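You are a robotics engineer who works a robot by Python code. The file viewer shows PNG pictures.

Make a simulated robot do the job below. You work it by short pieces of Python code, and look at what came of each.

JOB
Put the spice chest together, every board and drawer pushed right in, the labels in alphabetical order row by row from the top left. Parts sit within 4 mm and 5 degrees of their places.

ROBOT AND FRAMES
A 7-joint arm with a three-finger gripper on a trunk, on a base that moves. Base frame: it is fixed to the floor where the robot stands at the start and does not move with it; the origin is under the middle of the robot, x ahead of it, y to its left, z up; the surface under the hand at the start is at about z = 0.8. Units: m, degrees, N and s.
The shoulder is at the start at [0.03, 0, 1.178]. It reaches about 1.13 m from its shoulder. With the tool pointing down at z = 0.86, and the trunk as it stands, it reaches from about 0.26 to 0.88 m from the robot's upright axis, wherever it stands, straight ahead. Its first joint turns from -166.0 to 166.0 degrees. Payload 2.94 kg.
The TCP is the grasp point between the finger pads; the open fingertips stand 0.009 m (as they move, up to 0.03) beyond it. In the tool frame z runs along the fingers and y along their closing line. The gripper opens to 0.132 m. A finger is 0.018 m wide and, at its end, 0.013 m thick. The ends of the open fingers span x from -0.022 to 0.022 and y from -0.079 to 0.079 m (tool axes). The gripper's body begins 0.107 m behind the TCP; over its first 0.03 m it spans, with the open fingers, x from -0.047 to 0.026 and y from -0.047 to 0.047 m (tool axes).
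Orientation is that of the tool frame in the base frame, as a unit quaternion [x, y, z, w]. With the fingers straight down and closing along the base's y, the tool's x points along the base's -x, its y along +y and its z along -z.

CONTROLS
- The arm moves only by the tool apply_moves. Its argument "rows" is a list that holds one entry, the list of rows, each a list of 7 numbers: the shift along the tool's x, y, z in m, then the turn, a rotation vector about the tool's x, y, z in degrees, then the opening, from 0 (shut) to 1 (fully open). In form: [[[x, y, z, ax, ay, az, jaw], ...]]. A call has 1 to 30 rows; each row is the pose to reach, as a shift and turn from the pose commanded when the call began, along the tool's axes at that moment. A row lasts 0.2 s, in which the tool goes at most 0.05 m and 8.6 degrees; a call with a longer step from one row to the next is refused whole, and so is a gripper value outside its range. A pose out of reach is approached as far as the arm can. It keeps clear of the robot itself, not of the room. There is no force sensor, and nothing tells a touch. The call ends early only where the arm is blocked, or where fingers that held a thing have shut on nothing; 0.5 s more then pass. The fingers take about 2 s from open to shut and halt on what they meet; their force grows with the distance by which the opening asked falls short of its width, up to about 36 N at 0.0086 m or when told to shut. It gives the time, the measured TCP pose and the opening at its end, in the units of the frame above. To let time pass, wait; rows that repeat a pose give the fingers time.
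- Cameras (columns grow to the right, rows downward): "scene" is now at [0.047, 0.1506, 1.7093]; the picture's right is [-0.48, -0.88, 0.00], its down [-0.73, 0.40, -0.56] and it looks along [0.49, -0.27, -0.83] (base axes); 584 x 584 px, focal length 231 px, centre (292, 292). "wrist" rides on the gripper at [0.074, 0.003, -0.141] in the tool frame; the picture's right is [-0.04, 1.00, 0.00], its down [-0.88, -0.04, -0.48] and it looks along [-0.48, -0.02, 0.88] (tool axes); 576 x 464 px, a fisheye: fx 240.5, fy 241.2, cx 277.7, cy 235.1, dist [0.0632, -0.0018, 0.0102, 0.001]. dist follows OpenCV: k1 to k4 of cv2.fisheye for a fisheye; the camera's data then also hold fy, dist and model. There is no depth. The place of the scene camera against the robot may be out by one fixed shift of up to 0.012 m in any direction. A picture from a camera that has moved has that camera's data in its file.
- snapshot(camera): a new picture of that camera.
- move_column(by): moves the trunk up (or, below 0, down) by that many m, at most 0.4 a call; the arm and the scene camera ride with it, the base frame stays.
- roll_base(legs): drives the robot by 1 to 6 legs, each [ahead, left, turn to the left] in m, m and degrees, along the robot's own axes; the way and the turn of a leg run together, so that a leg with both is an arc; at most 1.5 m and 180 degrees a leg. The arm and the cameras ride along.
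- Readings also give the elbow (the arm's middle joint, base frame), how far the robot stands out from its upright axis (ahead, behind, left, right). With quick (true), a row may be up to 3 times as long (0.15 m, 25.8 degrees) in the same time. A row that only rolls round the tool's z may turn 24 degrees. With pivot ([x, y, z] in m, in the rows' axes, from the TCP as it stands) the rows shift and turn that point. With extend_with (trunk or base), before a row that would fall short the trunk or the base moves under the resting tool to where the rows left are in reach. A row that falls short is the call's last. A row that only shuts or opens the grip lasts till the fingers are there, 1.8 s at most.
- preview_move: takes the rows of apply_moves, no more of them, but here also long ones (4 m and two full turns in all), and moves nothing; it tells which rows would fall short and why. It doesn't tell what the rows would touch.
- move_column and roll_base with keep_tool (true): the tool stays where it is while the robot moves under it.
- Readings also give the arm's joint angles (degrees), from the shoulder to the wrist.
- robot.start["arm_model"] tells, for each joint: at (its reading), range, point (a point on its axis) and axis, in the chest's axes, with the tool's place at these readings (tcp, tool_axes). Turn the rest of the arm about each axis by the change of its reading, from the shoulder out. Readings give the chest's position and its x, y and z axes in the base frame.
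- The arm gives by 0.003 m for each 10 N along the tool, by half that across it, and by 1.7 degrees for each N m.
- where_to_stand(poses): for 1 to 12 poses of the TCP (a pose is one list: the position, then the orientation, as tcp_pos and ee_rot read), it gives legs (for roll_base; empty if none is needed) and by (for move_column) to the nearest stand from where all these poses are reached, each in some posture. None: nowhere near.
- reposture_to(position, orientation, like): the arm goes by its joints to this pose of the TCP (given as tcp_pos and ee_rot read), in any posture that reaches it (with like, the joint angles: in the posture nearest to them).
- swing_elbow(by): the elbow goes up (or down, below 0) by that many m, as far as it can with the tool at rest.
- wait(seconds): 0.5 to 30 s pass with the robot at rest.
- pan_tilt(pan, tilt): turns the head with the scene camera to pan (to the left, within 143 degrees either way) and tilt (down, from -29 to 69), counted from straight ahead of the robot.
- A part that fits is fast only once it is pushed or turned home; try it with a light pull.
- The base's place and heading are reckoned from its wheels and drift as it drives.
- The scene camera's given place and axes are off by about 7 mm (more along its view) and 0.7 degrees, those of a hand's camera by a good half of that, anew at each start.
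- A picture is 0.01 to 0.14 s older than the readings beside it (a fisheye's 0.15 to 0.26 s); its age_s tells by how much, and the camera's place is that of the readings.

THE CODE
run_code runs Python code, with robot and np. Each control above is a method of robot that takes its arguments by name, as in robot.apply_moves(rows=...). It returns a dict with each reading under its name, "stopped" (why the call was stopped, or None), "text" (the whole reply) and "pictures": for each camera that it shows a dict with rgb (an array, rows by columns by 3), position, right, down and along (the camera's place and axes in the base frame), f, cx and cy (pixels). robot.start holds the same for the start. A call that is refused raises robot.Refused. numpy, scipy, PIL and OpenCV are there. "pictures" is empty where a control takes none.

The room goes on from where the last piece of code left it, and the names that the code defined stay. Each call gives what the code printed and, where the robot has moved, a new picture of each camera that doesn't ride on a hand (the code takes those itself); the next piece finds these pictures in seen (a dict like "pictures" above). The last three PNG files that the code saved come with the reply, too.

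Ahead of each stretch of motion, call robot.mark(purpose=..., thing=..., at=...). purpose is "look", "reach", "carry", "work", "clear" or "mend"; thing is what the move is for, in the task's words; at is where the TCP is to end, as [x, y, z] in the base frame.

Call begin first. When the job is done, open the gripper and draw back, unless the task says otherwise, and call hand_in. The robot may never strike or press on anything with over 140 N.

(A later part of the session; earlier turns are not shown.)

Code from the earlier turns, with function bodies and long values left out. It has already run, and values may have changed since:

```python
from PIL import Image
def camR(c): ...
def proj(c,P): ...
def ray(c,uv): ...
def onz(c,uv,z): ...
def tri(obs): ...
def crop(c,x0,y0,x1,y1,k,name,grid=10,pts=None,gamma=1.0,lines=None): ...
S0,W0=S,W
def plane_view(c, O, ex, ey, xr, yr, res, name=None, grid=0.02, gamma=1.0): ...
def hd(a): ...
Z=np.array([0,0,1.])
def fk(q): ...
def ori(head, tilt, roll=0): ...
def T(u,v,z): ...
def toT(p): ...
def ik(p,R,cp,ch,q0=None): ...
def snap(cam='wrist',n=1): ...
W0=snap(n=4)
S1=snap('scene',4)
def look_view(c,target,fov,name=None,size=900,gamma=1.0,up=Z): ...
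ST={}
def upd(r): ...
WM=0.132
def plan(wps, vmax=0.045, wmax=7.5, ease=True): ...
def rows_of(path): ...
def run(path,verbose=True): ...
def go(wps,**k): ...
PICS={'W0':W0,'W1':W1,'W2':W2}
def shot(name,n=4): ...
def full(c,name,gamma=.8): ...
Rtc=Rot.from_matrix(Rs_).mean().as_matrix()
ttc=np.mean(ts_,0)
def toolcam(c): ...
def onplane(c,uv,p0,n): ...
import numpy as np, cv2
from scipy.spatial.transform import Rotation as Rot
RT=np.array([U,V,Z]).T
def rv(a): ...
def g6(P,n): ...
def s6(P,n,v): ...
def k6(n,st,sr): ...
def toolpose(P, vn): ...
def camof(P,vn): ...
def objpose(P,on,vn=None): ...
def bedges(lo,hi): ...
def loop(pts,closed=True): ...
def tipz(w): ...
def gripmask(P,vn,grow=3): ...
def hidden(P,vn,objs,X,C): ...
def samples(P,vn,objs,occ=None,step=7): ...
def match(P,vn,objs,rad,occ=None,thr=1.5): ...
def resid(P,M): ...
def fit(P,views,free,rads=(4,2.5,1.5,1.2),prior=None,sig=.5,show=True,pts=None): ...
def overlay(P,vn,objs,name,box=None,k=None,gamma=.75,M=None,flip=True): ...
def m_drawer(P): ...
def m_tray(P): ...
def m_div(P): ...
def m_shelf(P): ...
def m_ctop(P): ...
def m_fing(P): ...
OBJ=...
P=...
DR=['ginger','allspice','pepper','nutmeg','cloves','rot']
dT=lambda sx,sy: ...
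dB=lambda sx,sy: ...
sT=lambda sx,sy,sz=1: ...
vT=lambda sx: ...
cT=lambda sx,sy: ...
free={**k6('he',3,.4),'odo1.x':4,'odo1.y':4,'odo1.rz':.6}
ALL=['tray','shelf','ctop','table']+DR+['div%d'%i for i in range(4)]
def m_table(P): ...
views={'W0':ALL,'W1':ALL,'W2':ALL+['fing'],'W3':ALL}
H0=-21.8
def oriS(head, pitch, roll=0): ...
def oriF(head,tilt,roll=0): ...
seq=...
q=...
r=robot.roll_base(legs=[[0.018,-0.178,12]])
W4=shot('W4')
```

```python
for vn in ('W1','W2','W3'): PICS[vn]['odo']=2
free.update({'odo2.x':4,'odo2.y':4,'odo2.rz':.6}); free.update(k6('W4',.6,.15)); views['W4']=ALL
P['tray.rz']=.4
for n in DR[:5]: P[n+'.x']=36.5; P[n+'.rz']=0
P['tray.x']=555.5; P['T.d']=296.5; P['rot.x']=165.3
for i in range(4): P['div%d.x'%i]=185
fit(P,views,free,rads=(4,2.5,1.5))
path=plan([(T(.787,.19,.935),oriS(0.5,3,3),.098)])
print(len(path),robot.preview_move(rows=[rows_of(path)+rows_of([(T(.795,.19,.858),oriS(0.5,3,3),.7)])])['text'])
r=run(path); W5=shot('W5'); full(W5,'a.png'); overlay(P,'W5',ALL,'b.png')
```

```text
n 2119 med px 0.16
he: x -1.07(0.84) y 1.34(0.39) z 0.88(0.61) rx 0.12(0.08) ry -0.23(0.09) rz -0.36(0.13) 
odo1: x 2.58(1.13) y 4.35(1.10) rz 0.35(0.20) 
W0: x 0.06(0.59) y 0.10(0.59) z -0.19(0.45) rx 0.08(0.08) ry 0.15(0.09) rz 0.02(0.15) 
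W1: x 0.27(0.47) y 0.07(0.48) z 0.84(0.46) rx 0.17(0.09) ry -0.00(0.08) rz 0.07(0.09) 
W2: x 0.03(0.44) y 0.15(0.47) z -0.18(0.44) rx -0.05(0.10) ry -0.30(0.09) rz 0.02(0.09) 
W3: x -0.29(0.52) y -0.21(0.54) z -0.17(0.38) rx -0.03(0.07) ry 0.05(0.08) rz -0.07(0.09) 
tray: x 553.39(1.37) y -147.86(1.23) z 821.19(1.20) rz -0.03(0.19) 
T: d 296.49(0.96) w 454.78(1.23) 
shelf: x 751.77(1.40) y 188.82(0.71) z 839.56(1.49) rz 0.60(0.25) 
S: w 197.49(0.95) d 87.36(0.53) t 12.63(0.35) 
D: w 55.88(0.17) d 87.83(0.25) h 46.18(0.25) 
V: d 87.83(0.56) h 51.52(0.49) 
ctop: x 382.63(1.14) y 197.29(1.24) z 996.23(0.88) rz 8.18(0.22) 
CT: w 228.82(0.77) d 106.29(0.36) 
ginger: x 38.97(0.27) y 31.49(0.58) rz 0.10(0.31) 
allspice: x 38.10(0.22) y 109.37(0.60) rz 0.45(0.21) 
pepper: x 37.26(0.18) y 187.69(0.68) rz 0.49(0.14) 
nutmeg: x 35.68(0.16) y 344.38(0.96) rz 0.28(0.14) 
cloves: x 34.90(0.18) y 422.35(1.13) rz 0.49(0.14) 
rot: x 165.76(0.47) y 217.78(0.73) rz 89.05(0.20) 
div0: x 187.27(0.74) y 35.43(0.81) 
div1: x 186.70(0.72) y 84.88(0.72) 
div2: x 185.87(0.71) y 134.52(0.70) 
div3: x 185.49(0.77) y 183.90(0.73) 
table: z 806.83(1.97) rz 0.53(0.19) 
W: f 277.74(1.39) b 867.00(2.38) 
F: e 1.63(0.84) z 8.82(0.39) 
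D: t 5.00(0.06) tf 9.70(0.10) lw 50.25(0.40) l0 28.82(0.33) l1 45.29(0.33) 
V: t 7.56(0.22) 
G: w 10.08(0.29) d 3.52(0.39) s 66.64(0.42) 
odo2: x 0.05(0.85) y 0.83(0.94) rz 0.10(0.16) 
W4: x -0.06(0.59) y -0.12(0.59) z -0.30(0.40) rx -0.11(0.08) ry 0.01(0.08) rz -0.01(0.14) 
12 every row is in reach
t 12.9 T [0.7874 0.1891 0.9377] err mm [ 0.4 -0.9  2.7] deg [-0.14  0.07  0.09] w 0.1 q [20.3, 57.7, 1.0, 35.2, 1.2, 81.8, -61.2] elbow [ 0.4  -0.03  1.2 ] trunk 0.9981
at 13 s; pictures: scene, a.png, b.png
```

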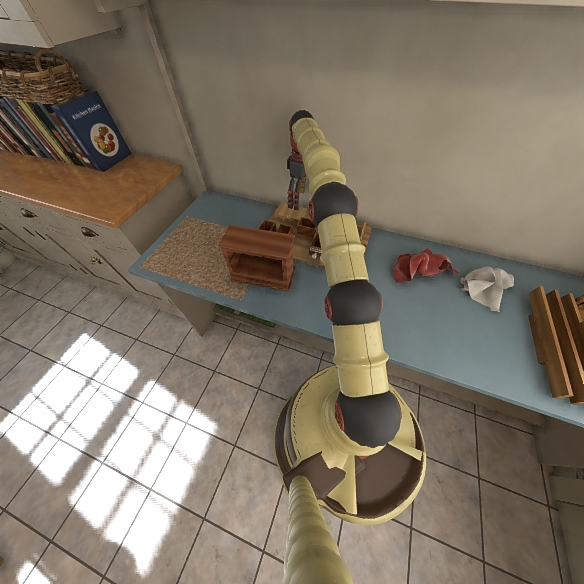

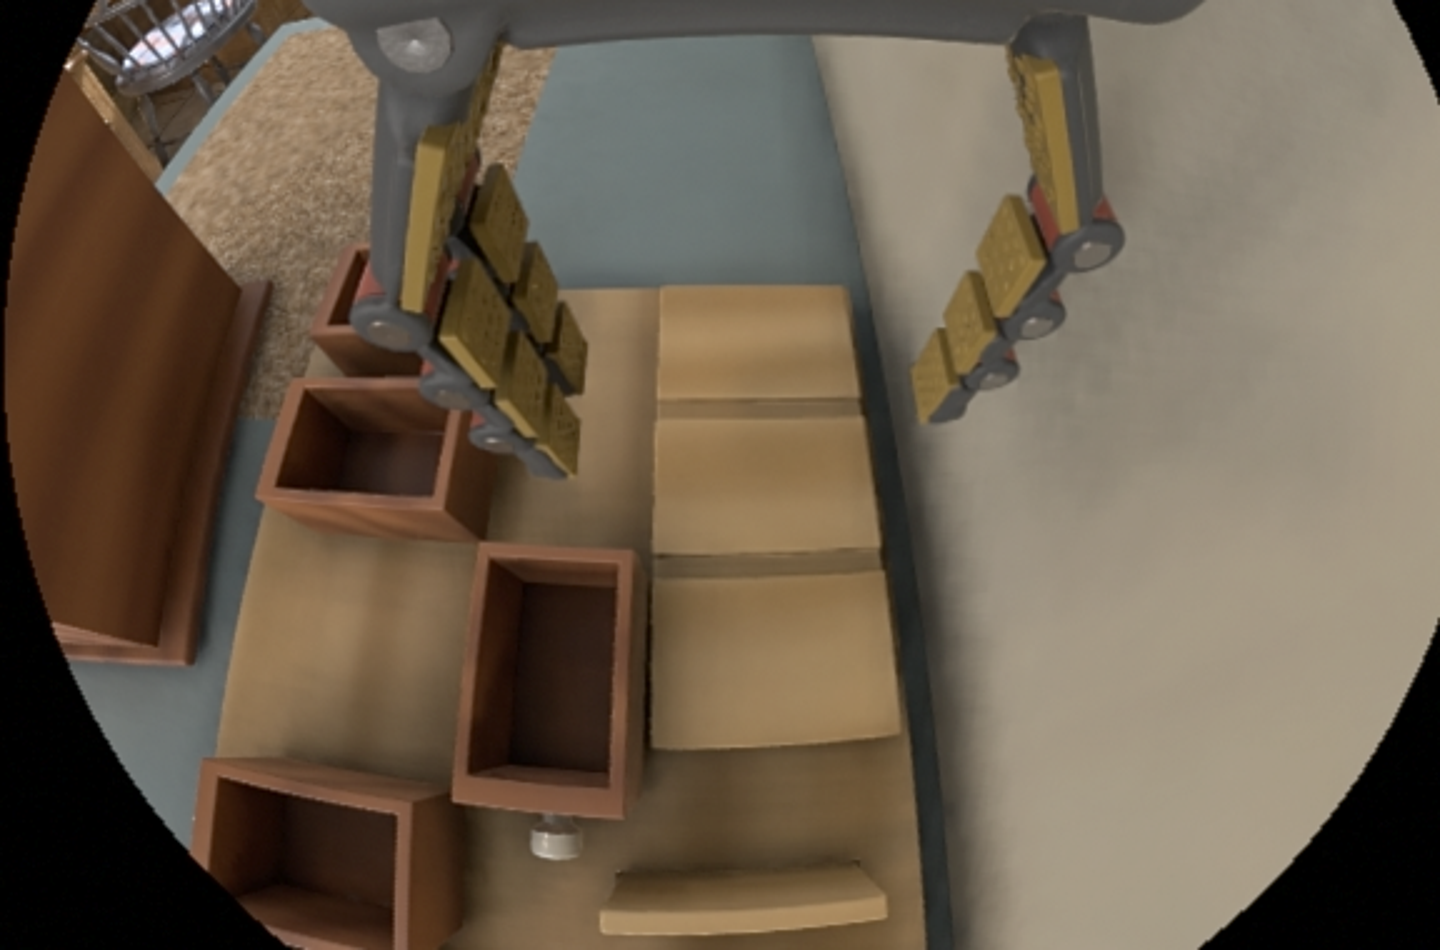

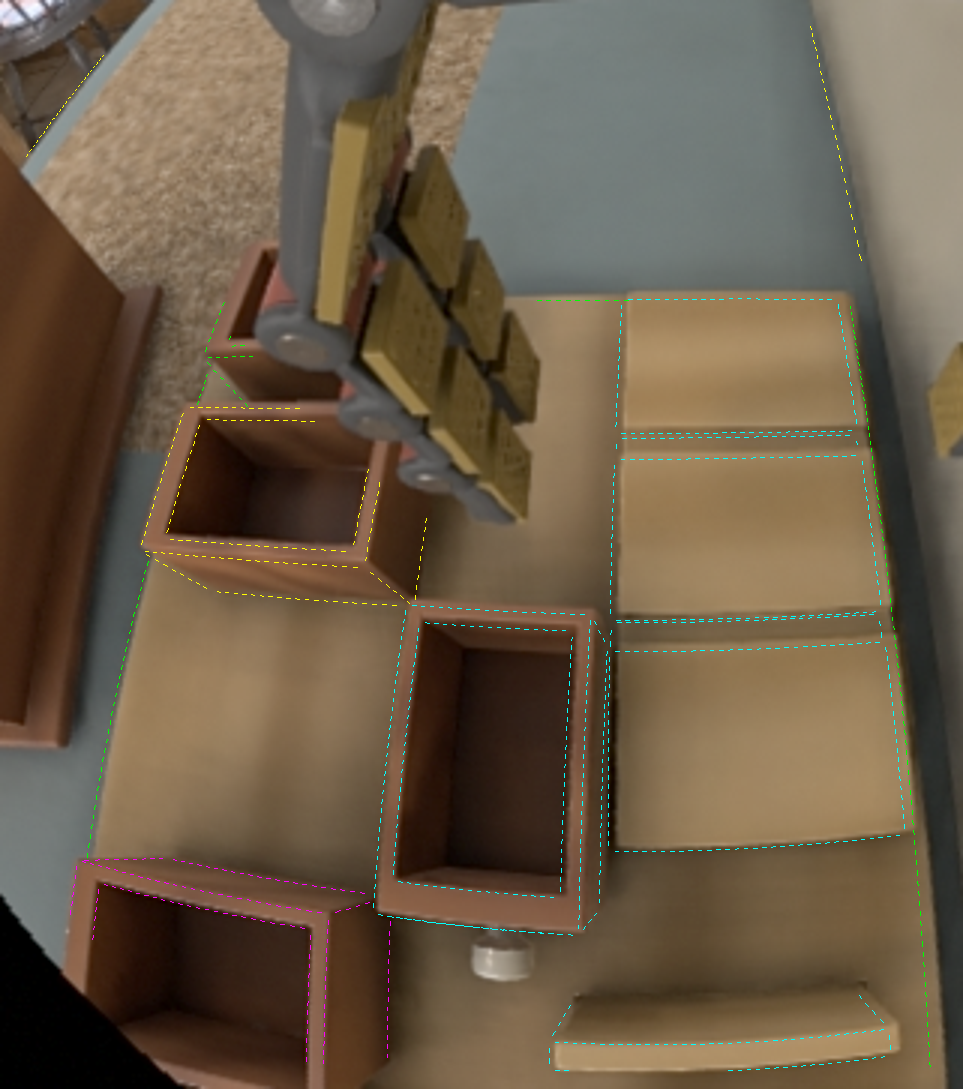

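```python
free.update(k6('W5',.6,.15)); views['W5']=ALL
P['W5.x']=-3;P['W5.y']=-1
fit(P,{'W5':ALL},k6('W5',3,1),rads=(4,2),show=False)
fit(P,views,free,rads=(4,4,2.5,1.5))
def fingfit(vn,z0,show=True):
    Q=dict(P);Q['F.w']=PICS[vn]['w']*1000;Q['F.z']=z0
    fit(Q,{vn:['fing']},{'F.w':3,'F.z':5},rads=(4,2,1.5),show=show); return Q
Q=fingfit('W5',25); print(tipz(100))
overlay(Q,'W5',ALL+['fing'],'b.png')
```

```text
n 2579 med px 0.15
he: x -1.35(0.63) y 1.28(0.32) z 1.19(0.53) rx 0.06(0.07) ry -0.32(0.07) rz -0.35(0.12) 
odo1: x 2.55(1.08) y 4.87(1.04) rz 0.43(0.18) 
W0: x 0.06(0.59) y 0.11(0.59) z -0.32(0.40) rx 0.01(0.08) ry 0.03(0.08) rz 0.02(0.15) 
W1: x 0.30(0.45) y 0.06(0.48) z 0.99(0.45) rx 0.12(0.08) ry -0.04(0.08) rz 0.05(0.09) 
W2: x 0.18(0.43) y 0.15(0.47) z 0.08(0.42) rx -0.06(0.10) ry -0.36(0.09) rz 0.01(0.09) 
W3: x -0.47(0.50) y -0.19(0.53) z 0.60(0.33) rx -0.03(0.07) ry 0.07(0.08) rz -0.06(0.09) 
tray: x 556.81(1.12) y -147.13(1.13) z 821.48(1.00) rz 0.32(0.15) 
T: d 293.99(0.70) w 454.32(1.08) 
shelf: x 753.74(0.52) y 190.36(0.56) z 839.44(0.97) rz 0.54(0.16) 
S: w 198.58(0.53) d 87.88(0.27) t 12.75(0.33) 
D: w 55.75(0.14) d 87.68(0.21) h 46.75(0.21) 
V: d 87.52(0.41) h 52.13(0.40) 
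ctop: x 383.41(0.90) y 197.24(1.10) z 997.09(0.76) rz 8.32(0.18) 
CT: w 227.92(0.71) d 106.25(0.35) 
ginger: x 37.26(0.30) y 31.71(0.51) rz -0.09(0.31) 
allspice: x 36.73(0.24) y 109.49(0.53) rz 0.23(0.21) 
pepper: x 36.19(0.18) y 187.62(0.59) rz 0.29(0.12) 
nutmeg: x 35.39(0.15) y 344.26(0.85) rz 0.05(0.12) 
cloves: x 34.96(0.16) y 422.26(1.00) rz 0.24(0.14) 
rot: x 164.88(0.40) y 217.17(0.63) rz 88.75(0.13) 
div0: x 185.54(0.68) y 34.89(0.70) 
div1: x 185.28(0.66) y 84.18(0.62) 
div2: x 184.81(0.65) y 133.69(0.62) 
div3: x 184.60(0.52) y 183.13(0.61) 
table: z 804.65(1.20) rz 0.61(0.15) 
W: f 279.23(1.16) b 871.65(1.01) 
F: e 1.24(0.62) z 8.78(0.39) 
D: t 4.90(0.05) tf 9.53(0.09) lw 50.26(0.39) l0 29.08(0.31) l1 45.54(0.31) 
V: t 7.45(0.13) 
G: w 10.03(0.15) d 1.52(0.39) s 66.43(0.22) 
odo2: x 0.52(0.81) y 1.23(0.87) rz 0.21(0.13) 
W4: x 0.16(0.50) y 0.49(0.49) z 0.59(0.33) rx -0.11(0.07) ry 0.01(0.08) rz 0.09(0.10) 
W5: x -0.24(0.51) y -0.63(0.50) z -1.94(0.38) rx -0.10(0.08) ry 0.17(0.08) rz -0.03(0.10) 
n 27 med px 0.48
F: w 100.41(0.23) z 23.53(0.67) 
22.167219851119896
at 13 s; pictures: b.png
```

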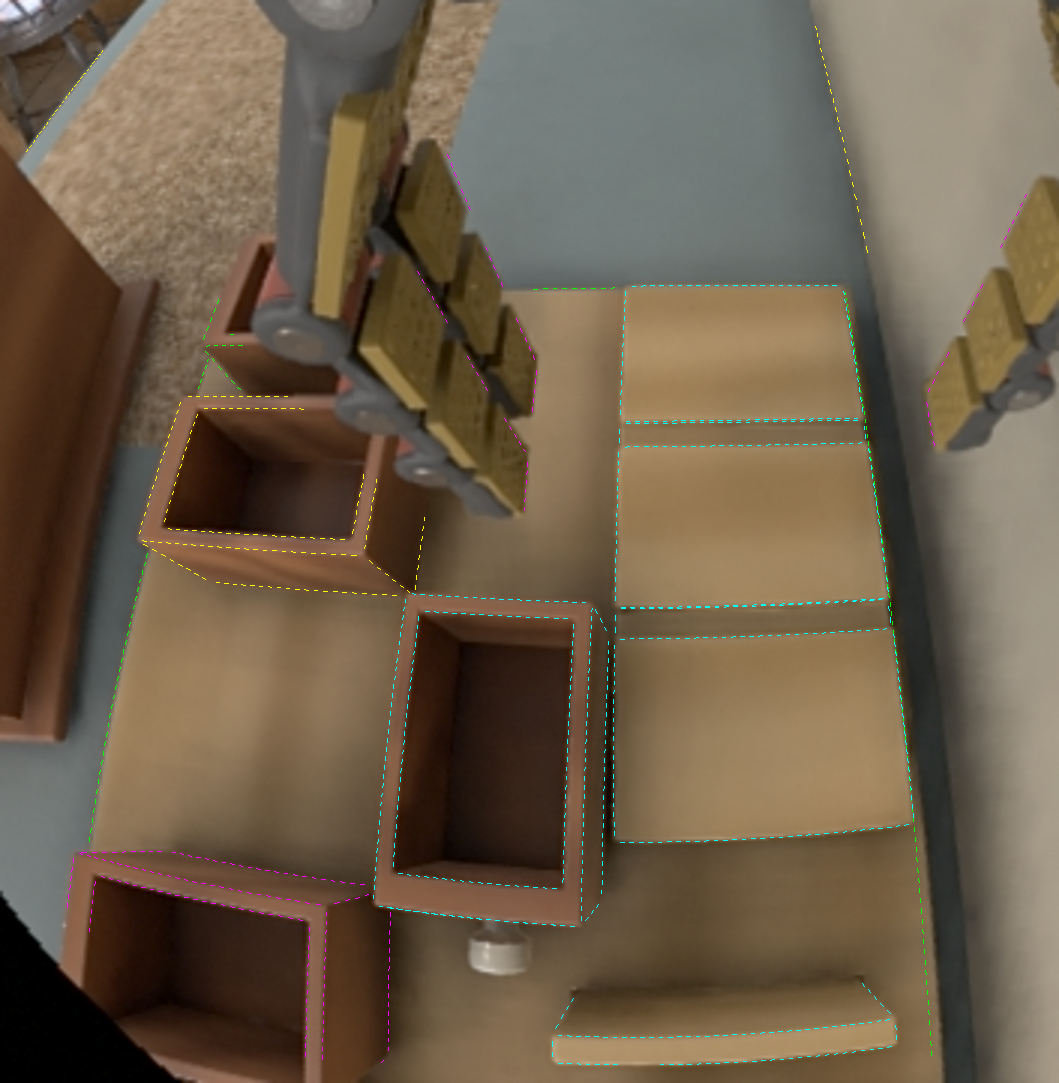

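```python
def tipz(w): return 9+np.sqrt(52.3**2-(w/2+9-33)**2)-np.sqrt(52.3**2-42**2)
def grip(w,n=1): return run([(ST['cp'],ST['cR'],min(1,max(0,w/WM)))]*n)
Rg=oriS(0.5,2,1)
path=plan([(T(.7965,.1905,.885),Rg,None),(T(.797,.1905,.8605),Rg,None)],vmax=.022)
r=run(path); W6=shot('W6')
free.update(k6('W6',1,.2)); views['W6']=ALL
fit(P,{'W6':ALL},k6('W6',3,1),rads=(4,2),show=True)
print(toolpose(P,'W6')[1]); overlay(P,'W6',ALL,'b.png',box=(100,10,470,360))
```

```text
t 14.4 T [0.7975 0.1886 0.8616] err mm [ 0.5 -1.9  1.1] deg [ 0.12 -0.01 -0.12] w 0.0992 q [20.2, 62.7, 2.4, 33.5, 0.1, 78.8, -61.0] elbow [ 0.42 -0.02  1.16] trunk 0.9981
n 475 med px 0.28
W6: x -0.95(0.04) y -1.58(0.04) z 1.30(0.07) rx 0.03(0.05) ry 0.04(0.03) rz -0.00(0.02) 
[795.7383 188.2245 864.7426]
at 14 s; pictures: scene, b.png
```

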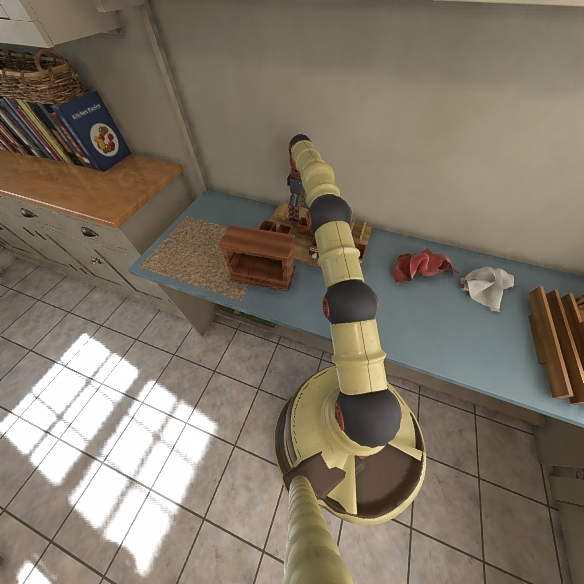

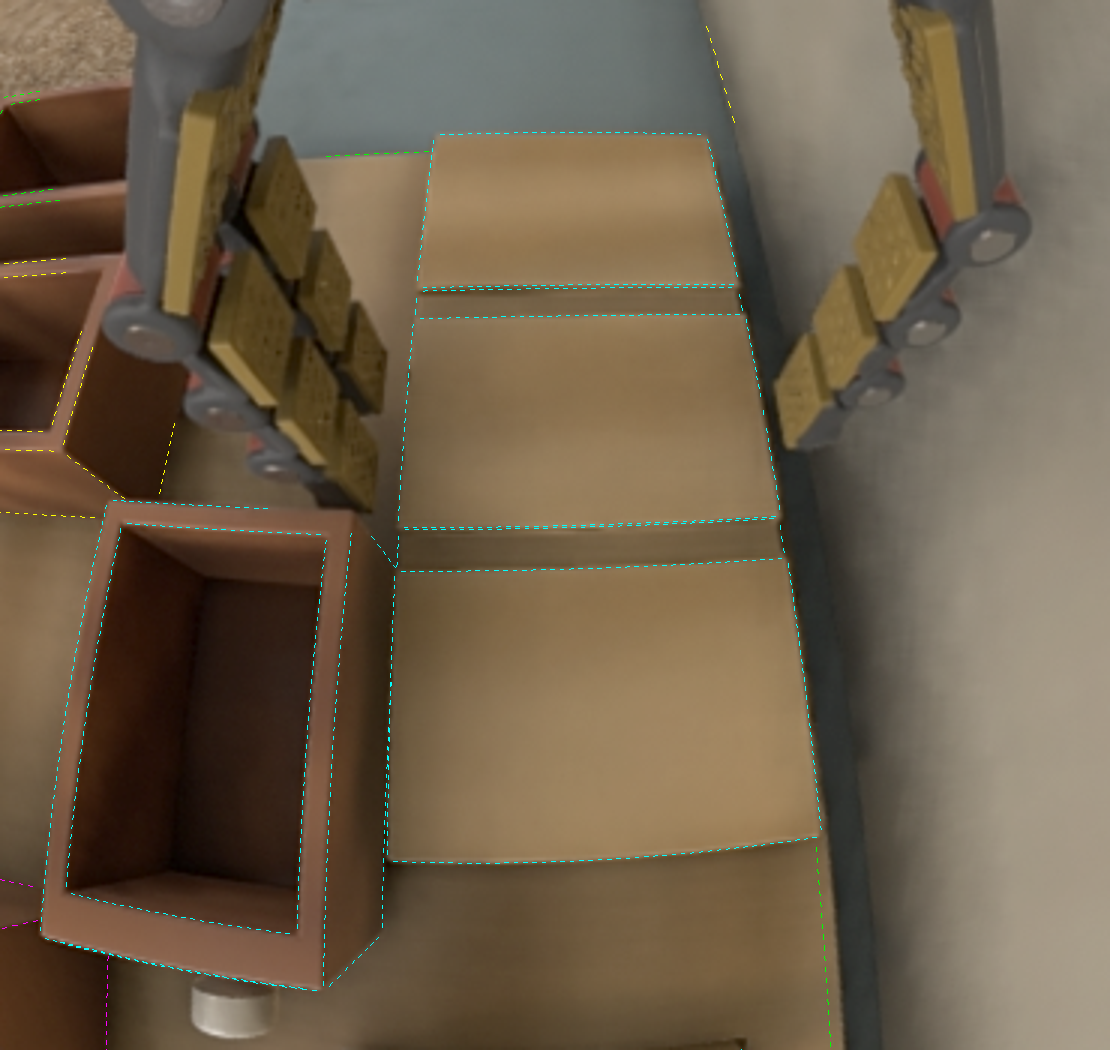

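```python
for vn in PICS:
    c=PICS[vn]; R=camR(c)@Rtc.T; p=c['position']-R@ttc
    print(vn,'cam-tcp',(toT(p-c['tcp'])*1000).round(1),'cam-cmd',(toT(p-c['cp'])*1000).round(1) if 'cp' in c else None,'tool',(c['R'].T@(c['position']-c['tcp'])).round(4))
for vn in views: free.update(k6(vn,1.0,.18))
P['G.d']=3
fit(P,views,free,rads=(2.5,1.5,1.2))
print(toolpose(P,'W6')[1]); Q=fingfit('W6',23.5)
```

```text
W0 cam-tcp [-0.7  0.6  0.2] cam-cmd None tool [ 0.0745  0.0039 -0.1396]
W1 cam-tcp [-0.1 -0.3  0.1] cam-cmd None tool [ 0.0747  0.0029 -0.1392]
W2 cam-tcp [ 1.   0.7 -0.6] cam-cmd None tool [ 0.0729  0.0029 -0.1388]
W3 cam-tcp [-0.6 -0.5  0. ] cam-cmd [ 0.2 -0.2 -0.8] tool [ 0.0752  0.0025 -0.1394]
W4 cam-tcp [-0.8 -1.5  1.6] cam-cmd [-0.8 -1.5  1.6] tool [ 0.0747  0.0021 -0.1411]
W5 cam-tcp [-0.3 -0.7  2. ] cam-cmd [ 0.1 -1.6  4.7] tool [ 0.0753  0.0032 -0.1411]
W6 cam-tcp [-0.8  1.2  1.8] cam-cmd [-0.3 -0.7  2.9] tool [ 0.073   0.0036 -0.1412]
n 3059 med px 0.14
he: x -1.21(0.72) y 1.29(0.38) z 1.16(0.53) rx 0.04(0.07) ry -0.25(0.08) rz -0.33(0.14) 
odo1: x 2.61(1.47) y 4.86(1.39) rz 0.36(0.20) 
W0: x 0.17(0.97) y 0.30(0.97) z -0.51(0.58) rx 0.04(0.08) ry 0.02(0.09) rz 0.03(0.17) 
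W1: x 0.44(0.68) y -0.05(0.71) z 1.52(0.65) rx 0.16(0.09) ry 0.01(0.09) rz 0.06(0.10) 
W2: x -0.13(0.66) y 0.31(0.71) z 0.16(0.54) rx -0.13(0.12) ry -0.36(0.10) rz 0.01(0.10) 
W3: x -0.30(0.75) y -0.17(0.81) z 0.45(0.46) rx 0.02(0.07) ry 0.07(0.08) rz -0.04(0.11) 
tray: x 558.39(1.28) y -147.74(1.36) z 819.83(1.10) rz 0.57(0.17) 
T: d 294.46(0.83) w 455.08(1.30) 
shelf: x 754.15(0.62) y 190.69(0.74) z 838.05(1.06) rz 0.52(0.17) 
S: w 199.08(0.59) d 88.09(0.27) t 12.87(0.32) 
D: w 55.81(0.16) d 87.75(0.25) h 47.31(0.19) 
V: d 87.58(0.45) h 52.44(0.40) 
ctop: x 382.77(1.13) y 197.50(1.31) z 996.90(0.82) rz 8.38(0.19) 
CT: w 228.05(0.82) d 106.43(0.39) 
ginger: x 35.41(0.24) y 31.90(0.51) rz -0.24(0.31) 
allspice: x 35.33(0.20) y 109.79(0.55) rz 0.01(0.21) 
pepper: x 35.30(0.15) y 188.07(0.66) rz 0.05(0.11) 
nutmeg: x 35.34(0.14) y 345.09(1.01) rz -0.19(0.10) 
cloves: x 35.31(0.16) y 423.49(1.20) rz -0.10(0.13) 
rot: x 164.38(0.46) y 217.21(0.71) rz 88.45(0.09) 
div0: x 184.19(0.72) y 34.17(0.69) 
div1: x 184.24(0.70) y 83.50(0.62) 
div2: x 184.16(0.71) y 133.07(0.65) 
div3: x 184.21(0.60) y 182.64(0.67) 
table: z 802.18(1.24) rz 0.54(0.17) 
W: f 277.96(1.44) b 872.12(1.05) 
F: e 1.46(0.71) z 8.77(0.39) 
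D: t 4.82(0.04) tf 9.38(0.07) lw 50.52(0.40) l0 29.28(0.30) l1 45.78(0.30) 
V: t 7.45(0.13) 
G: w 9.65(0.07) d 0.02(0.14) s 66.48(0.21) 
odo2: x 0.22(1.18) y 1.48(1.15) rz 0.15(0.14) 
W4: x 0.32(0.73) y 0.75(0.68) z 0.35(0.47) rx -0.06(0.08) ry -0.00(0.08) rz 0.08(0.10) 
W5: x 0.02(0.63) y -0.04(0.61) z -2.54(0.47) rx -0.12(0.09) ry 0.08(0.08) rz -0.01(0.10) 
W6: x -0.52(0.64) y -1.10(0.61) z 0.62(0.56) rx 0.05(0.09) ry -0.01(0.08) rz 0.01(0.10) 
[796.1693 188.7011 864.0646]
n 27 med px 0.44
F: w 100.49(0.24) z 23.76(0.69)
at 14 s; pictures: none, as the robot has not moved
```

```python
old=ttc.copy(); ttc=np.array([.0742,.003,-.1408])
for k,d in zip('xyz',(old-ttc)*1000): P['he.'+k]+=d
def toolpose(P,vn):
    c=PICS[vn]
    if 'tp' not in c:
        R=camR(c)@Rtc.T; u,_,w=np.linalg.svd(R); R=u@w
        ps=[c['position']-R@ttc,c['tcp']]; Rs=[R,c['R']]
        if 'cp' in c and not c.get('load'): ps.append(c['cp']); Rs.append(c['cR'])
        c['tp']=(RT.T@Rot.from_matrix(Rs).mean().as_matrix(),RT.T@np.mean(ps,0)*1000)
    R,p=c['tp']
    d=g6(P,vn); R=rv(d[3:])@R; p=p+d[:3]
    if c.get('odo',0):
        g=g6(P,'odo'+str(c['odo'])); G=rv(g[3:]); o=np.array([500,150,850.]); return G@R,G@(p-o)+o+g[:3]
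    return R,p
p=ST['cp']+T(.0012,.0015,-.0045)
r=run([(p,ST['cR'],.096/WM),(p,ST['cR'],.080/WM),(p,ST['cR'],.080/WM)])
W7=shot('W7'); crop(W7,100,10,470,360,3,'a.png',20)
```

```text
t 15.7 T [0.7997 0.1899 0.858 ] err mm [ 1.5 -2.1  2. ] deg [ 0.09  0.15 -0.03] w 0.0896 q [20.1, 63.6, 2.1, 32.7, 0.1, 79.0, -61.0] elbow [ 0.42 -0.02  1.15] trunk 0.9981
at 16 s; pictures: scene, a.png
```

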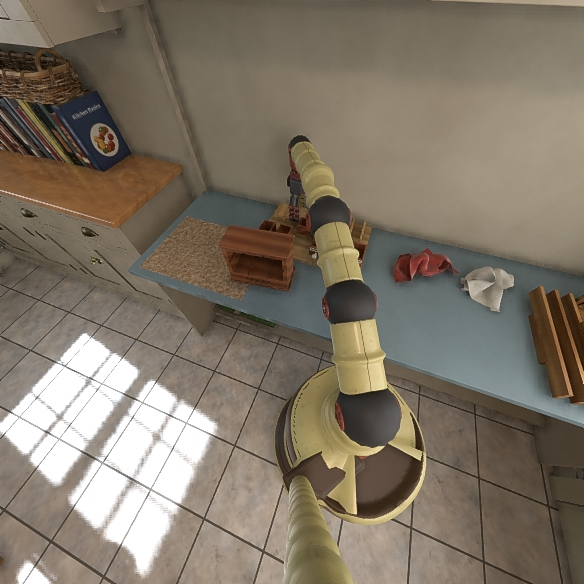

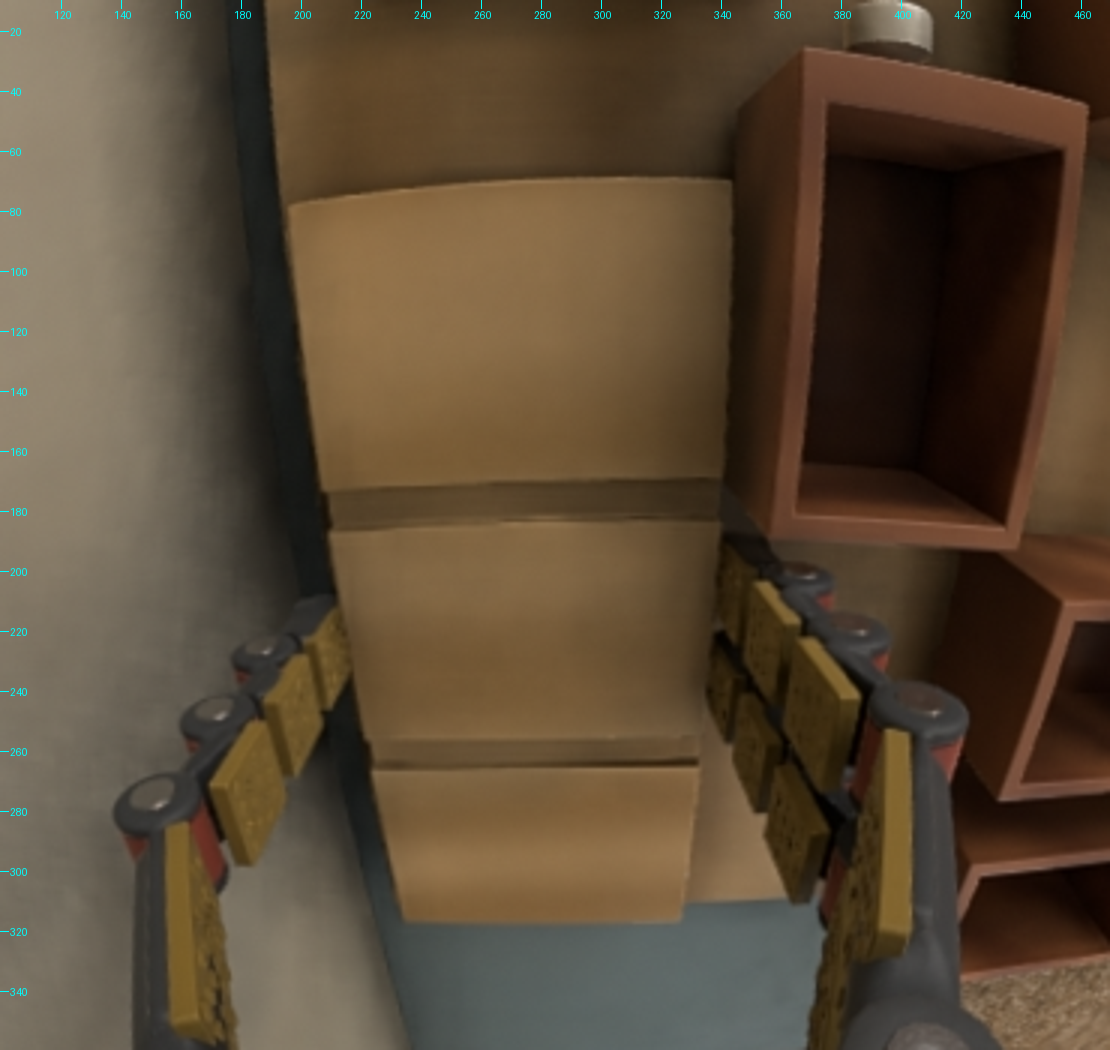

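```python
robot.mark(purpose='carry',thing='shelf board',at=list(T(.40,.2,1.025)))
p=ST['cp'].copy()
r=run([(p+T(.0003*i,0,z),ST['cR'],.077/WM) for i,z in enumerate((.003,.012,.028,.04))])
W8=shot('W8')
OBJ['hshelf']=dict(m=m_shelf,parent='tool')
def attach(P,src,dst,vn):
    R,p=objpose(P,src,vn); Rt,pt=toolpose(P,vn); B=Rt.T@R; OBJ[dst]=dict(m=OBJ[src]['m'],parent='tool',B=B); s6(P,dst,np.r_[R.T@(p-pt),0,0,0])
P['G.d']=2.5;P['G.w']=9.8
attach(P,'shelf','hshelf','W7')
for vn in ('W7','W8'): fit(P,{vn:['hshelf']},k6('hshelf',5,3),rads=(6,3,1.5))
overlay(P,'W8',['hshelf'],'a.png',box=(100,10,470,360))
```

```text
t 17.7 T [0.8    0.1907 0.8978] err mm [ 0.9 -1.3  1.8] deg [ 0.16  0.24 -0.12] w 0.0896 q [20.2, 65.2, -1.2, 28.9, 0.1, 84.5, -61.0] elbow [ 0.43 -0.02  1.15] trunk 0.9981
n 176 med px 0.19
hshelf: x -43.25(0.07) y 0.94(0.06) z -21.63(0.22) rx -0.13(0.09) ry 0.27(0.24) rz 0.11(0.05) 
n 173 med px 0.15
hshelf: x -43.46(0.07) y 0.93(0.06) z -21.77(0.21) rx -0.21(0.08) ry 0.03(0.23) rz 0.09(0.05)
at 18 s; pictures: scene, a.png
```

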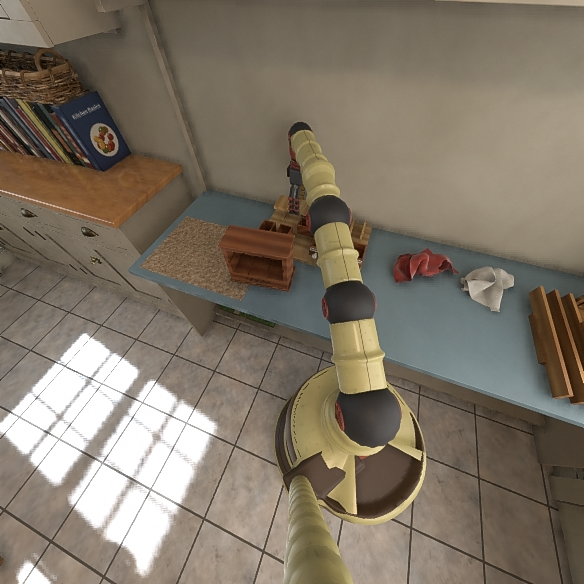

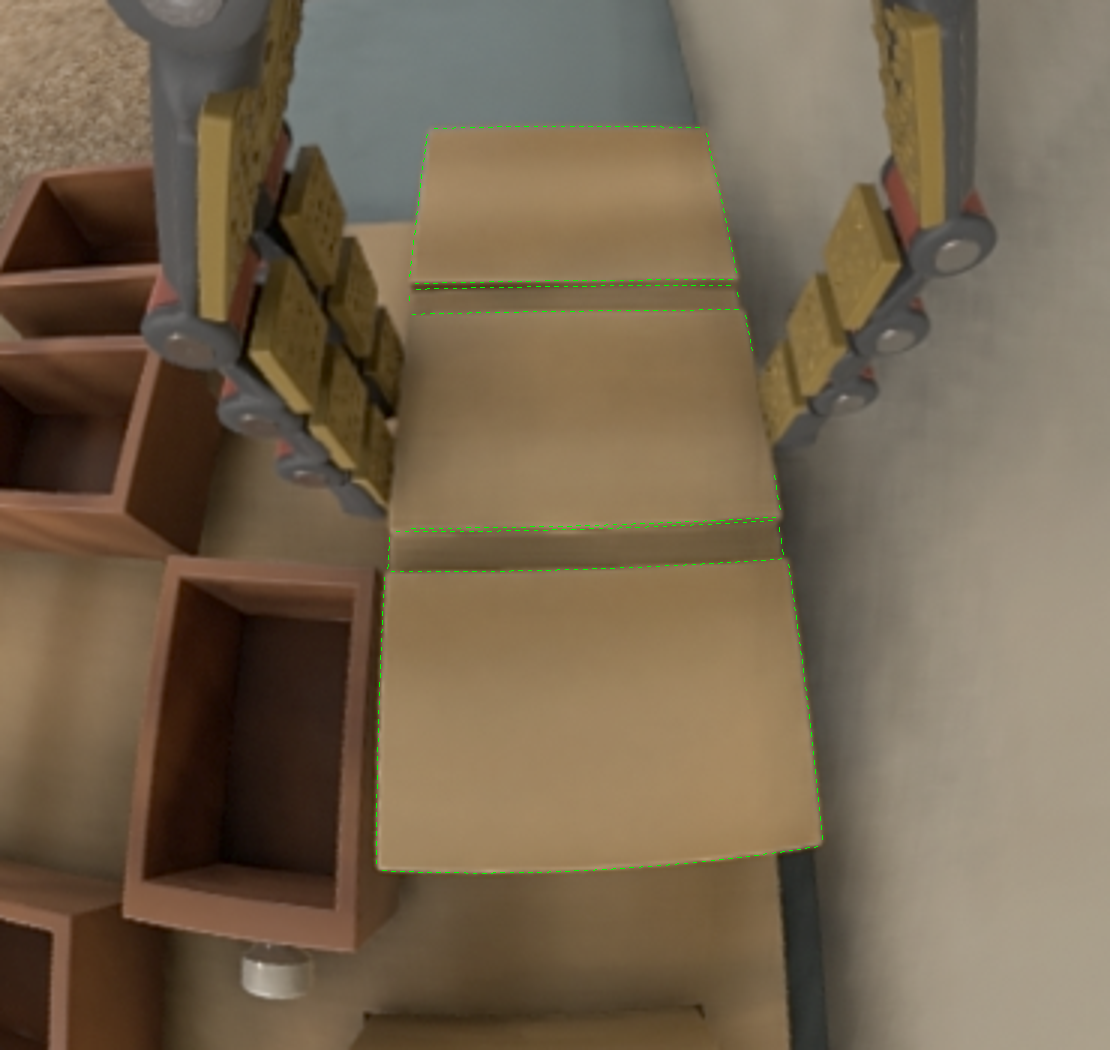

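```python
for c,uv in ((S0,(290,120)),(S0,(100,130)),(S0,(450,114)),(S1,(290,98)),(S1,(150,92)),(S1,(500,107)),(seen['scene'],(500,6))):
    d=toT(ray(c,uv)); o=toT(c['position']); print(o,[round(o[2]+d[2]/d[0]*(u-o[0]),3) for u in (.6,.65,.7,.75,.87)])
print(toT(tri([(S0,(7,135)),(S1,(95,89))])[0]))
```

```text
[-0.0123  0.1573  1.7093] [np.float64(1.492), np.float64(1.474), np.float64(1.456), np.float64(1.438), np.float64(1.396)]
[-0.0123  0.1573  1.7093] [np.float64(1.49), np.float64(1.473), np.float64(1.455), np.float64(1.437), np.float64(1.394)]
[-0.0123  0.1573  1.7093] [np.float64(1.488), np.float64(1.47), np.float64(1.452), np.float64(1.433), np.float64(1.39)]
[-0.1484  0.0127  1.7092] [np.float64(1.49), np.float64(1.475), np.float64(1.46), np.float64(1.446), np.float64(1.411)]
[-0.1484  0.0127  1.7092] [np.float64(1.485), np.float64(1.471), np.float64(1.456), np.float64(1.441), np.float64(1.405)]
[-0.1484  0.0127  1.7092] [np.float64(1.495), np.float64(1.481), np.float64(1.467), np.float64(1.453), np.float64(1.418)]
[-0.0426 -0.1171  1.5299] [np.float64(1.478), np.float64(1.474), np.float64(1.47), np.float64(1.466), np.float64(1.456)]
[0.7138 0.7837 1.4499]
at 18 s; pictures: none, as the robot has not moved
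```

```python
def tool_for(P,hn,Robj,pobj):
    # tool pose (base frame, m) that puts held object hn at table-frame pose (mm)
    d=g6(P,hn); B=OBJ[hn]['B']; Rh=B@rv(d[3:]); ph=B@d[:3]
    Rt=Robj@Rh.T; return RT@(pobj-Rt@ph)/1000,RT@Rt
Rc,pc=objpose(P,'ctop')
pS,RS=tool_for(P,'hshelf',Rc,pc+Rc@np.array([-29,0,6.4])); print(toT(pS))
robot.mark(purpose='carry',thing='shelf board',at=list(pS))
path=plan([(T(.775,.192,.95),oriS(1,2,1),None),(T(.60,.196,1.055),oriS(5,2,1),None),(T(.47,.199,1.058),RS,None),(pS+.018*Z,RS,None)],vmax=.04)
print(len(path),robot.preview_move(rows=[rows_of(path)])['text'])
r=run(path); W9=shot('W9'); fit(P,{'W9':['hshelf']},k6('hshelf',5,3),rads=(4,2,1.5))
overlay(P,'W9',['hshelf']+[a for a in ALL if a!='shelf'],'a.png',box=(0,0,576,370))
```

```text
[0.3972 0.1985 1.0251]
13 every row is in reach
t 21.5 T [0.3973 0.1983 1.0442] err mm [ 0.  -0.2  1.1] deg [ 0.17  0.09 -0.07] w 0.0896 q [-1.9, 3.8, 16.1, 90.1, -0.3, 67.6, -46.6] elbow [ 0.13 -0.13  1.42] trunk 0.9971
n 175 med px 0.25
hshelf: x -43.30(0.08) y 0.99(0.07) z -21.84(0.23) rx -0.34(0.10) ry 0.03(0.25) rz -0.01(0.06)
at 21 s; pictures: scene, a.png
```

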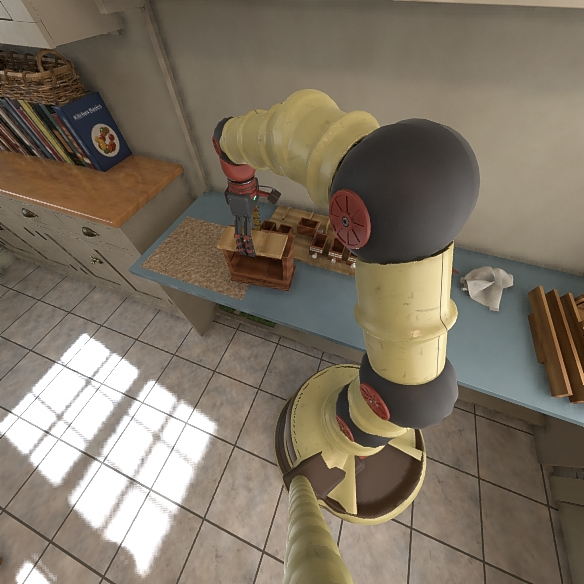

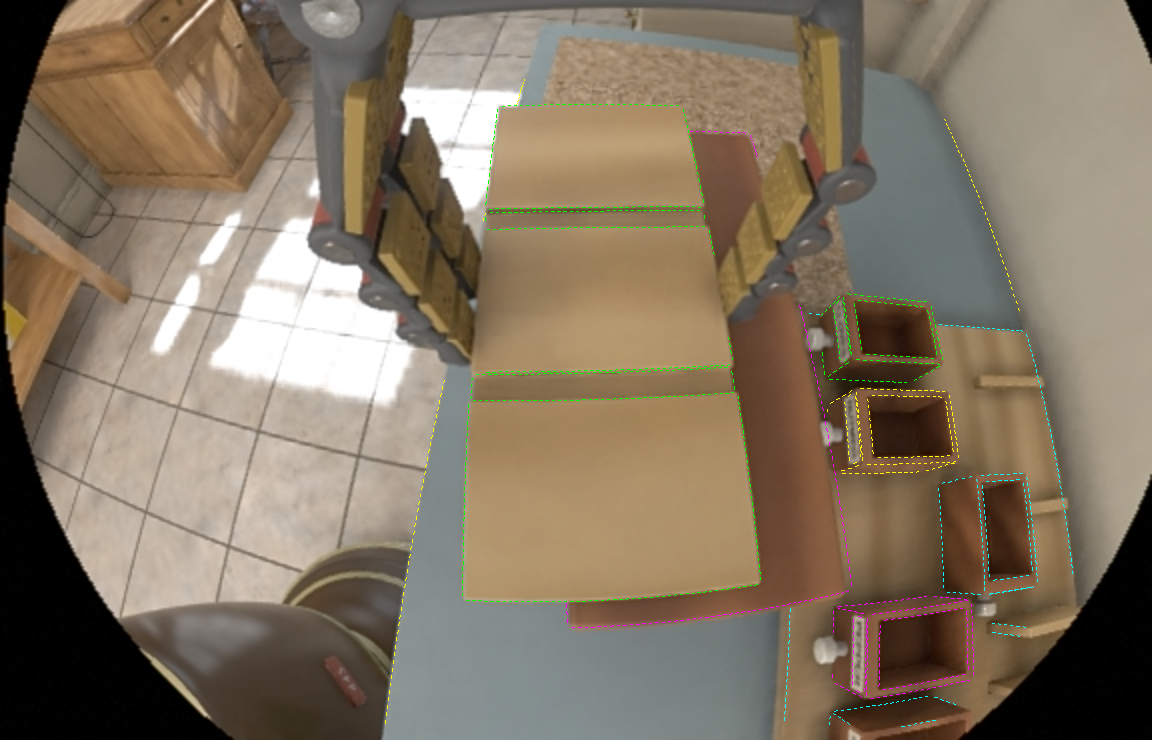

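```python
NS=[a for a in ALL if a!='shelf']
views['W9']=['hshelf']+NS; views['W8']=['hshelf']+NS
for vn in views: free.update(k6(vn,.8,.15))
free.update(k6('hshelf',3,1)); free.pop('G.d',None)
fit(P,views,free,rads=(3,2,1.5,1.2))
for vn in views: print(vn,(toolpose(P,vn)[1]-toT(PICS[vn].get('cp',PICS[vn]['tcp']))*1000).round(1))
Rc,pc=objpose(P,'ctop'); Rh,ph=objpose(P,'hshelf','W9'); print(Rc.T@(ph-pc),np.degrees(Rot.from_matrix(Rc.T@Rh).as_rotvec()))
```

```text
n 3976 med px 0.15
he: x -0.48(0.56) y 0.93(0.27) z 2.44(0.52) rx -0.04(0.05) ry -0.22(0.06) rz -0.44(0.10) 
odo1: x 2.17(1.15) y 3.75(1.02) rz 0.46(0.16) 
W0: x 0.09(0.79) y 0.15(0.78) z -0.66(0.43) rx 0.05(0.07) ry 0.01(0.07) rz 0.03(0.15) 
W1: x -0.21(0.55) y -0.36(0.58) z 1.23(0.52) rx 0.16(0.07) ry -0.07(0.07) rz 0.00(0.09) 
W2: x 0.58(0.55) y 0.15(0.57) z 0.60(0.50) rx -0.01(0.10) ry -0.08(0.10) rz 0.02(0.09) 
W3: x -0.36(0.58) y 0.23(0.63) z -0.83(0.34) rx -0.12(0.06) ry 0.02(0.07) rz -0.08(0.09) 
tray: x 558.81(0.78) y -149.03(0.96) z 817.58(0.80) rz 0.69(0.10) 
T: d 295.30(0.53) w 456.16(0.89) 
shelf: x 754.36(0.41) y 190.82(0.57) z 835.83(0.79) rz 0.67(0.11) 
S: w 199.68(0.41) d 88.35(0.19) t 12.73(0.32) 
D: w 55.92(0.11) d 88.03(0.16) h 47.39(0.15) 
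V: d 87.75(0.38) h 52.50(0.35) 
ctop: x 381.73(0.66) y 196.95(0.83) z 994.06(0.69) rz 8.36(0.13) 
CT: w 230.25(0.58) d 107.04(0.33) 
ginger: x 35.40(0.22) y 31.95(0.52) rz -0.21(0.30) 
allspice: x 35.32(0.18) y 110.14(0.51) rz -0.04(0.20) 
pepper: x 35.27(0.13) y 188.60(0.55) rz 0.06(0.09) 
nutmeg: x 35.38(0.12) y 346.04(0.72) rz -0.16(0.09) 
cloves: x 35.35(0.14) y 424.60(0.82) rz -0.10(0.12) 
rot: x 164.80(0.29) y 217.84(0.57) rz 88.46(0.08) 
div0: x 184.67(0.60) y 34.22(0.67) 
div1: x 184.70(0.58) y 83.72(0.60) 
div2: x 184.61(0.58) y 133.44(0.59) 
div3: x 184.85(0.42) y 183.16(0.56) 
table: z 799.10(0.93) rz 0.76(0.10) 
W: f 276.92(0.83) b 873.78(0.77) 
F: e 2.09(0.55) z 8.65(0.39) 
D: t 4.80(0.04) tf 9.45(0.06) lw 50.58(0.35) l0 29.61(0.26) l1 46.16(0.22) 
V: t 7.47(0.13) 
G: w 9.71(0.06) s 66.52(0.15) 
odo2: x 0.24(0.84) y 0.40(0.77) rz 0.26(0.10) 
W4: x -0.06(0.55) y -0.18(0.50) z 0.29(0.35) rx -0.10(0.06) ry -0.02(0.07) rz -0.04(0.07) 
W5: x 0.13(0.42) y -0.10(0.41) z -1.56(0.34) rx -0.05(0.07) ry 0.07(0.07) rz -0.02(0.07) 
W6: x -0.66(0.42) y -0.21(0.41) z 0.67(0.38) rx 0.04(0.07) ry -0.04(0.06) rz 0.02(0.07) 
W9: x 0.10(0.61) y 0.25(0.62) z -0.04(0.35) rx -0.09(0.07) ry 0.11(0.07) rz 0.03(0.07) 
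W8: x 0.39(0.43) y 0.08(0.42) z 0.34(0.38) rx 0.00(0.07) ry -0.01(0.07) rz 0.03(0.07) 
hshelf: x -43.44(0.15) y 0.38(0.54) z -21.96(0.64) rx -0.23(0.09) ry 0.05(0.18) rz 0.17(0.11) 
W0 [ 2.8  3.9 -1.3]
W1 [ 0.5 -0.9  0.5]
W2 [ 1.8  0.2 -0.5]
W3 [ 0.3  1.2 -1.8]
W4 [-0.2 -0.6  0.3]
W5 [ 0.3 -0.9  0.4]
W6 [-0.6 -1.1  1.5]
W9 [ 0.  -0.3  0.5]
W8 [ 0.5 -0.4  1.2]
[-27.9889  -0.5025  27.684 ] [-0.0575  0.2297  0.085 ]
at 21 s; pictures: none, as the robot has not moved
```

```python
p=ST['cp']-RT@Rc[:,0]*.001; R=ST['cR']; j=ST['jaw']
r=run([(p-Z*z,R,j) for z in (.008,.015,.0185,.020)]+[(p-Z*.020,R,.105/WM)])
W10=shot('W10')
OBJ['tshelf']=dict(m=m_shelf); Rh,ph=objpose(P,'hshelf','W10'); s6(P,'tshelf',np.r_[ph,0,0,8.4])
fit(P,{'W10':['tshelf']+NS},{**k6('W10',1,.2),'tshelf.x':5,'tshelf.y':5,'tshelf.z':5,'tshelf.rz':2},rads=(4,2,1.5))
overlay(P,'W10',['tshelf']+NS,'a.png',box=(0,0,576,370))
Rb,pb=objpose(P,'tshelf')
def swing(ax,ay,az,head,pitch,w):
    R=oriS(head,pitch); return (RT@(pb+Rb@np.array([ax,ay,az]))/1000-R@np.array([0,w/2,.027]),R,w)
hb=P['tshelf.rz']
path=plan([swing(-13,-3,0,hb+2,22,.10),swing(-24,-14,-6,hb+7,55,.075),swing(-30,-29,-22,hb+12,90,.044)])
print(len(path),robot.preview_move(rows=[rows_of(path)])['text'])
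for pp,RR,jj in path:
    w=jj*132; f=lambda y:(Rb.T@(toT(pp*1000+RR@np.array([0,y,tipz(w)]))-pb)).round(0); print(f(w/2),f(-w/2))
```

```text
t 23.1 T [0.3952 0.1981 1.0248] err mm [-1.1 -0.3  1.7] deg [-0.14  0.01 -0.08] w 0.1048 q [-2.1, 4.1, 17.2, 91.1, -0.4, 65.3, -46.4] elbow [ 0.14 -0.12  1.41] trunk 0.9971
n 555 med px 0.20
W10: x 2.82(0.13) y 0.71(0.12) z 1.42(0.16) rx -0.10(0.04) ry 0.18(0.03) rz -0.02(0.03) 
tshelf: x 355.28(0.14) y 193.00(0.14) z 1002.62(0.19) rz 8.36(0.06) 
13 every row is in reach
[-11.  -0.  -0.] [93.  0. 10.]
[-12.  -1.   4.] [87.  0. 27.]
[-14.  -3.   4.] [80.  0. 40.]
[-15.  -4.  -0.] [69. -0. 44.]
[-17.  -7.  -4.] [56. -2. 48.]
[-20.  -9.  -6.] [42. -4. 51.]
[-22. -12.  -7.] [28. -7. 53.]
[-23. -15.  -7.] [ 16. -10.  55.]
[-23. -17.  -8.] [  5. -13.  52.]
[-23. -20. -11.] [ -5. -17.  46.]
[-24. -23. -15.] [-15. -22.  37.]
[-26. -27. -20.] [-24. -26.  27.]
[-27. -28. -22.] [-27. -28.  22.]
at 23 s; pictures: scene, a.png
```

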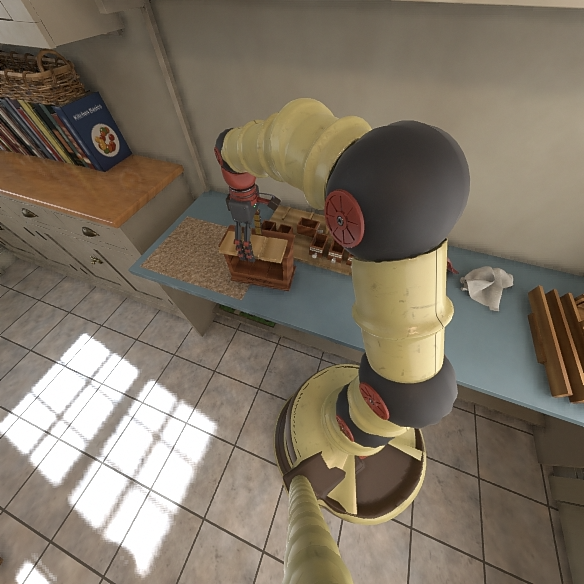

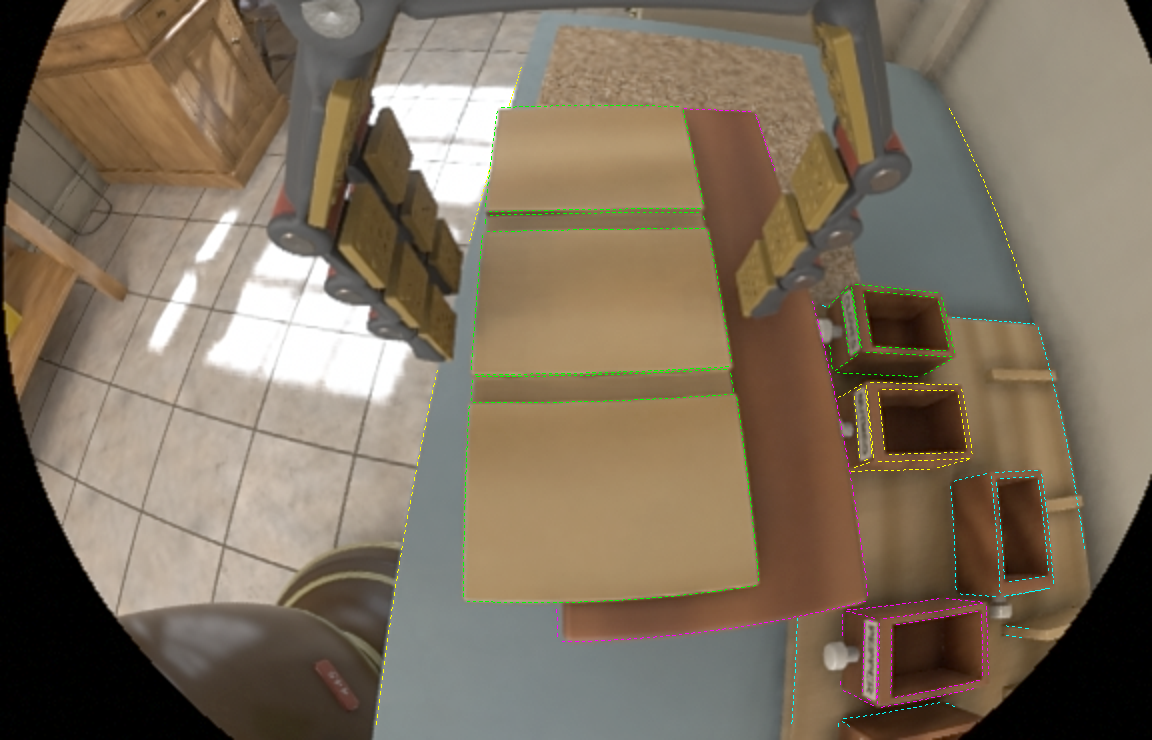

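```python
TR=[a for a in NS if a!='ctop']
for vn,o in (('W9','hshelf'),('W10','tshelf')):
    Q=dict(P); s6(Q,vn,np.zeros(6))
    fit(Q,{vn:[o]+NS},{**k6(vn,1,.2),'ctop.x':5,'ctop.y':5,'ctop.rz':2,'CT.d':3,o+'.x':5,o+'.y':5,o+'.z':5},rads=(5,3,1.5))
a=np.vstack([W9['rgb'][30:130,120:370],W10['rgb'][30:130,120:370]]); Image.fromarray(a).resize((1250,1000),Image.BICUBIC).save('a.png')
```

```text
n 533 med px 0.17
W9: x -0.13(0.27) y -0.93(0.37) z -0.13(0.22) rx 0.06(0.06) ry 0.08(0.05) rz 0.16(0.05) 
ctop: x 383.77(0.47) y 196.51(0.37) rz 8.22(0.13) 
CT: d 104.81(0.41) 
hshelf: x -43.40(0.06) y 0.38(0.05) z -21.97(0.11) 
n 555 med px 0.16
W10: x 2.41(0.24) y -0.62(0.25) z 1.21(0.20) rx 0.10(0.05) ry 0.10(0.05) rz 0.11(0.03) 
ctop: x 383.47(0.41) y 196.09(0.25) rz 8.22(0.09) 
CT: d 104.78(0.37) 
tshelf: x 355.00(0.22) y 191.78(0.24) z 1002.33(0.22)
at 23 s; pictures: a.png
```

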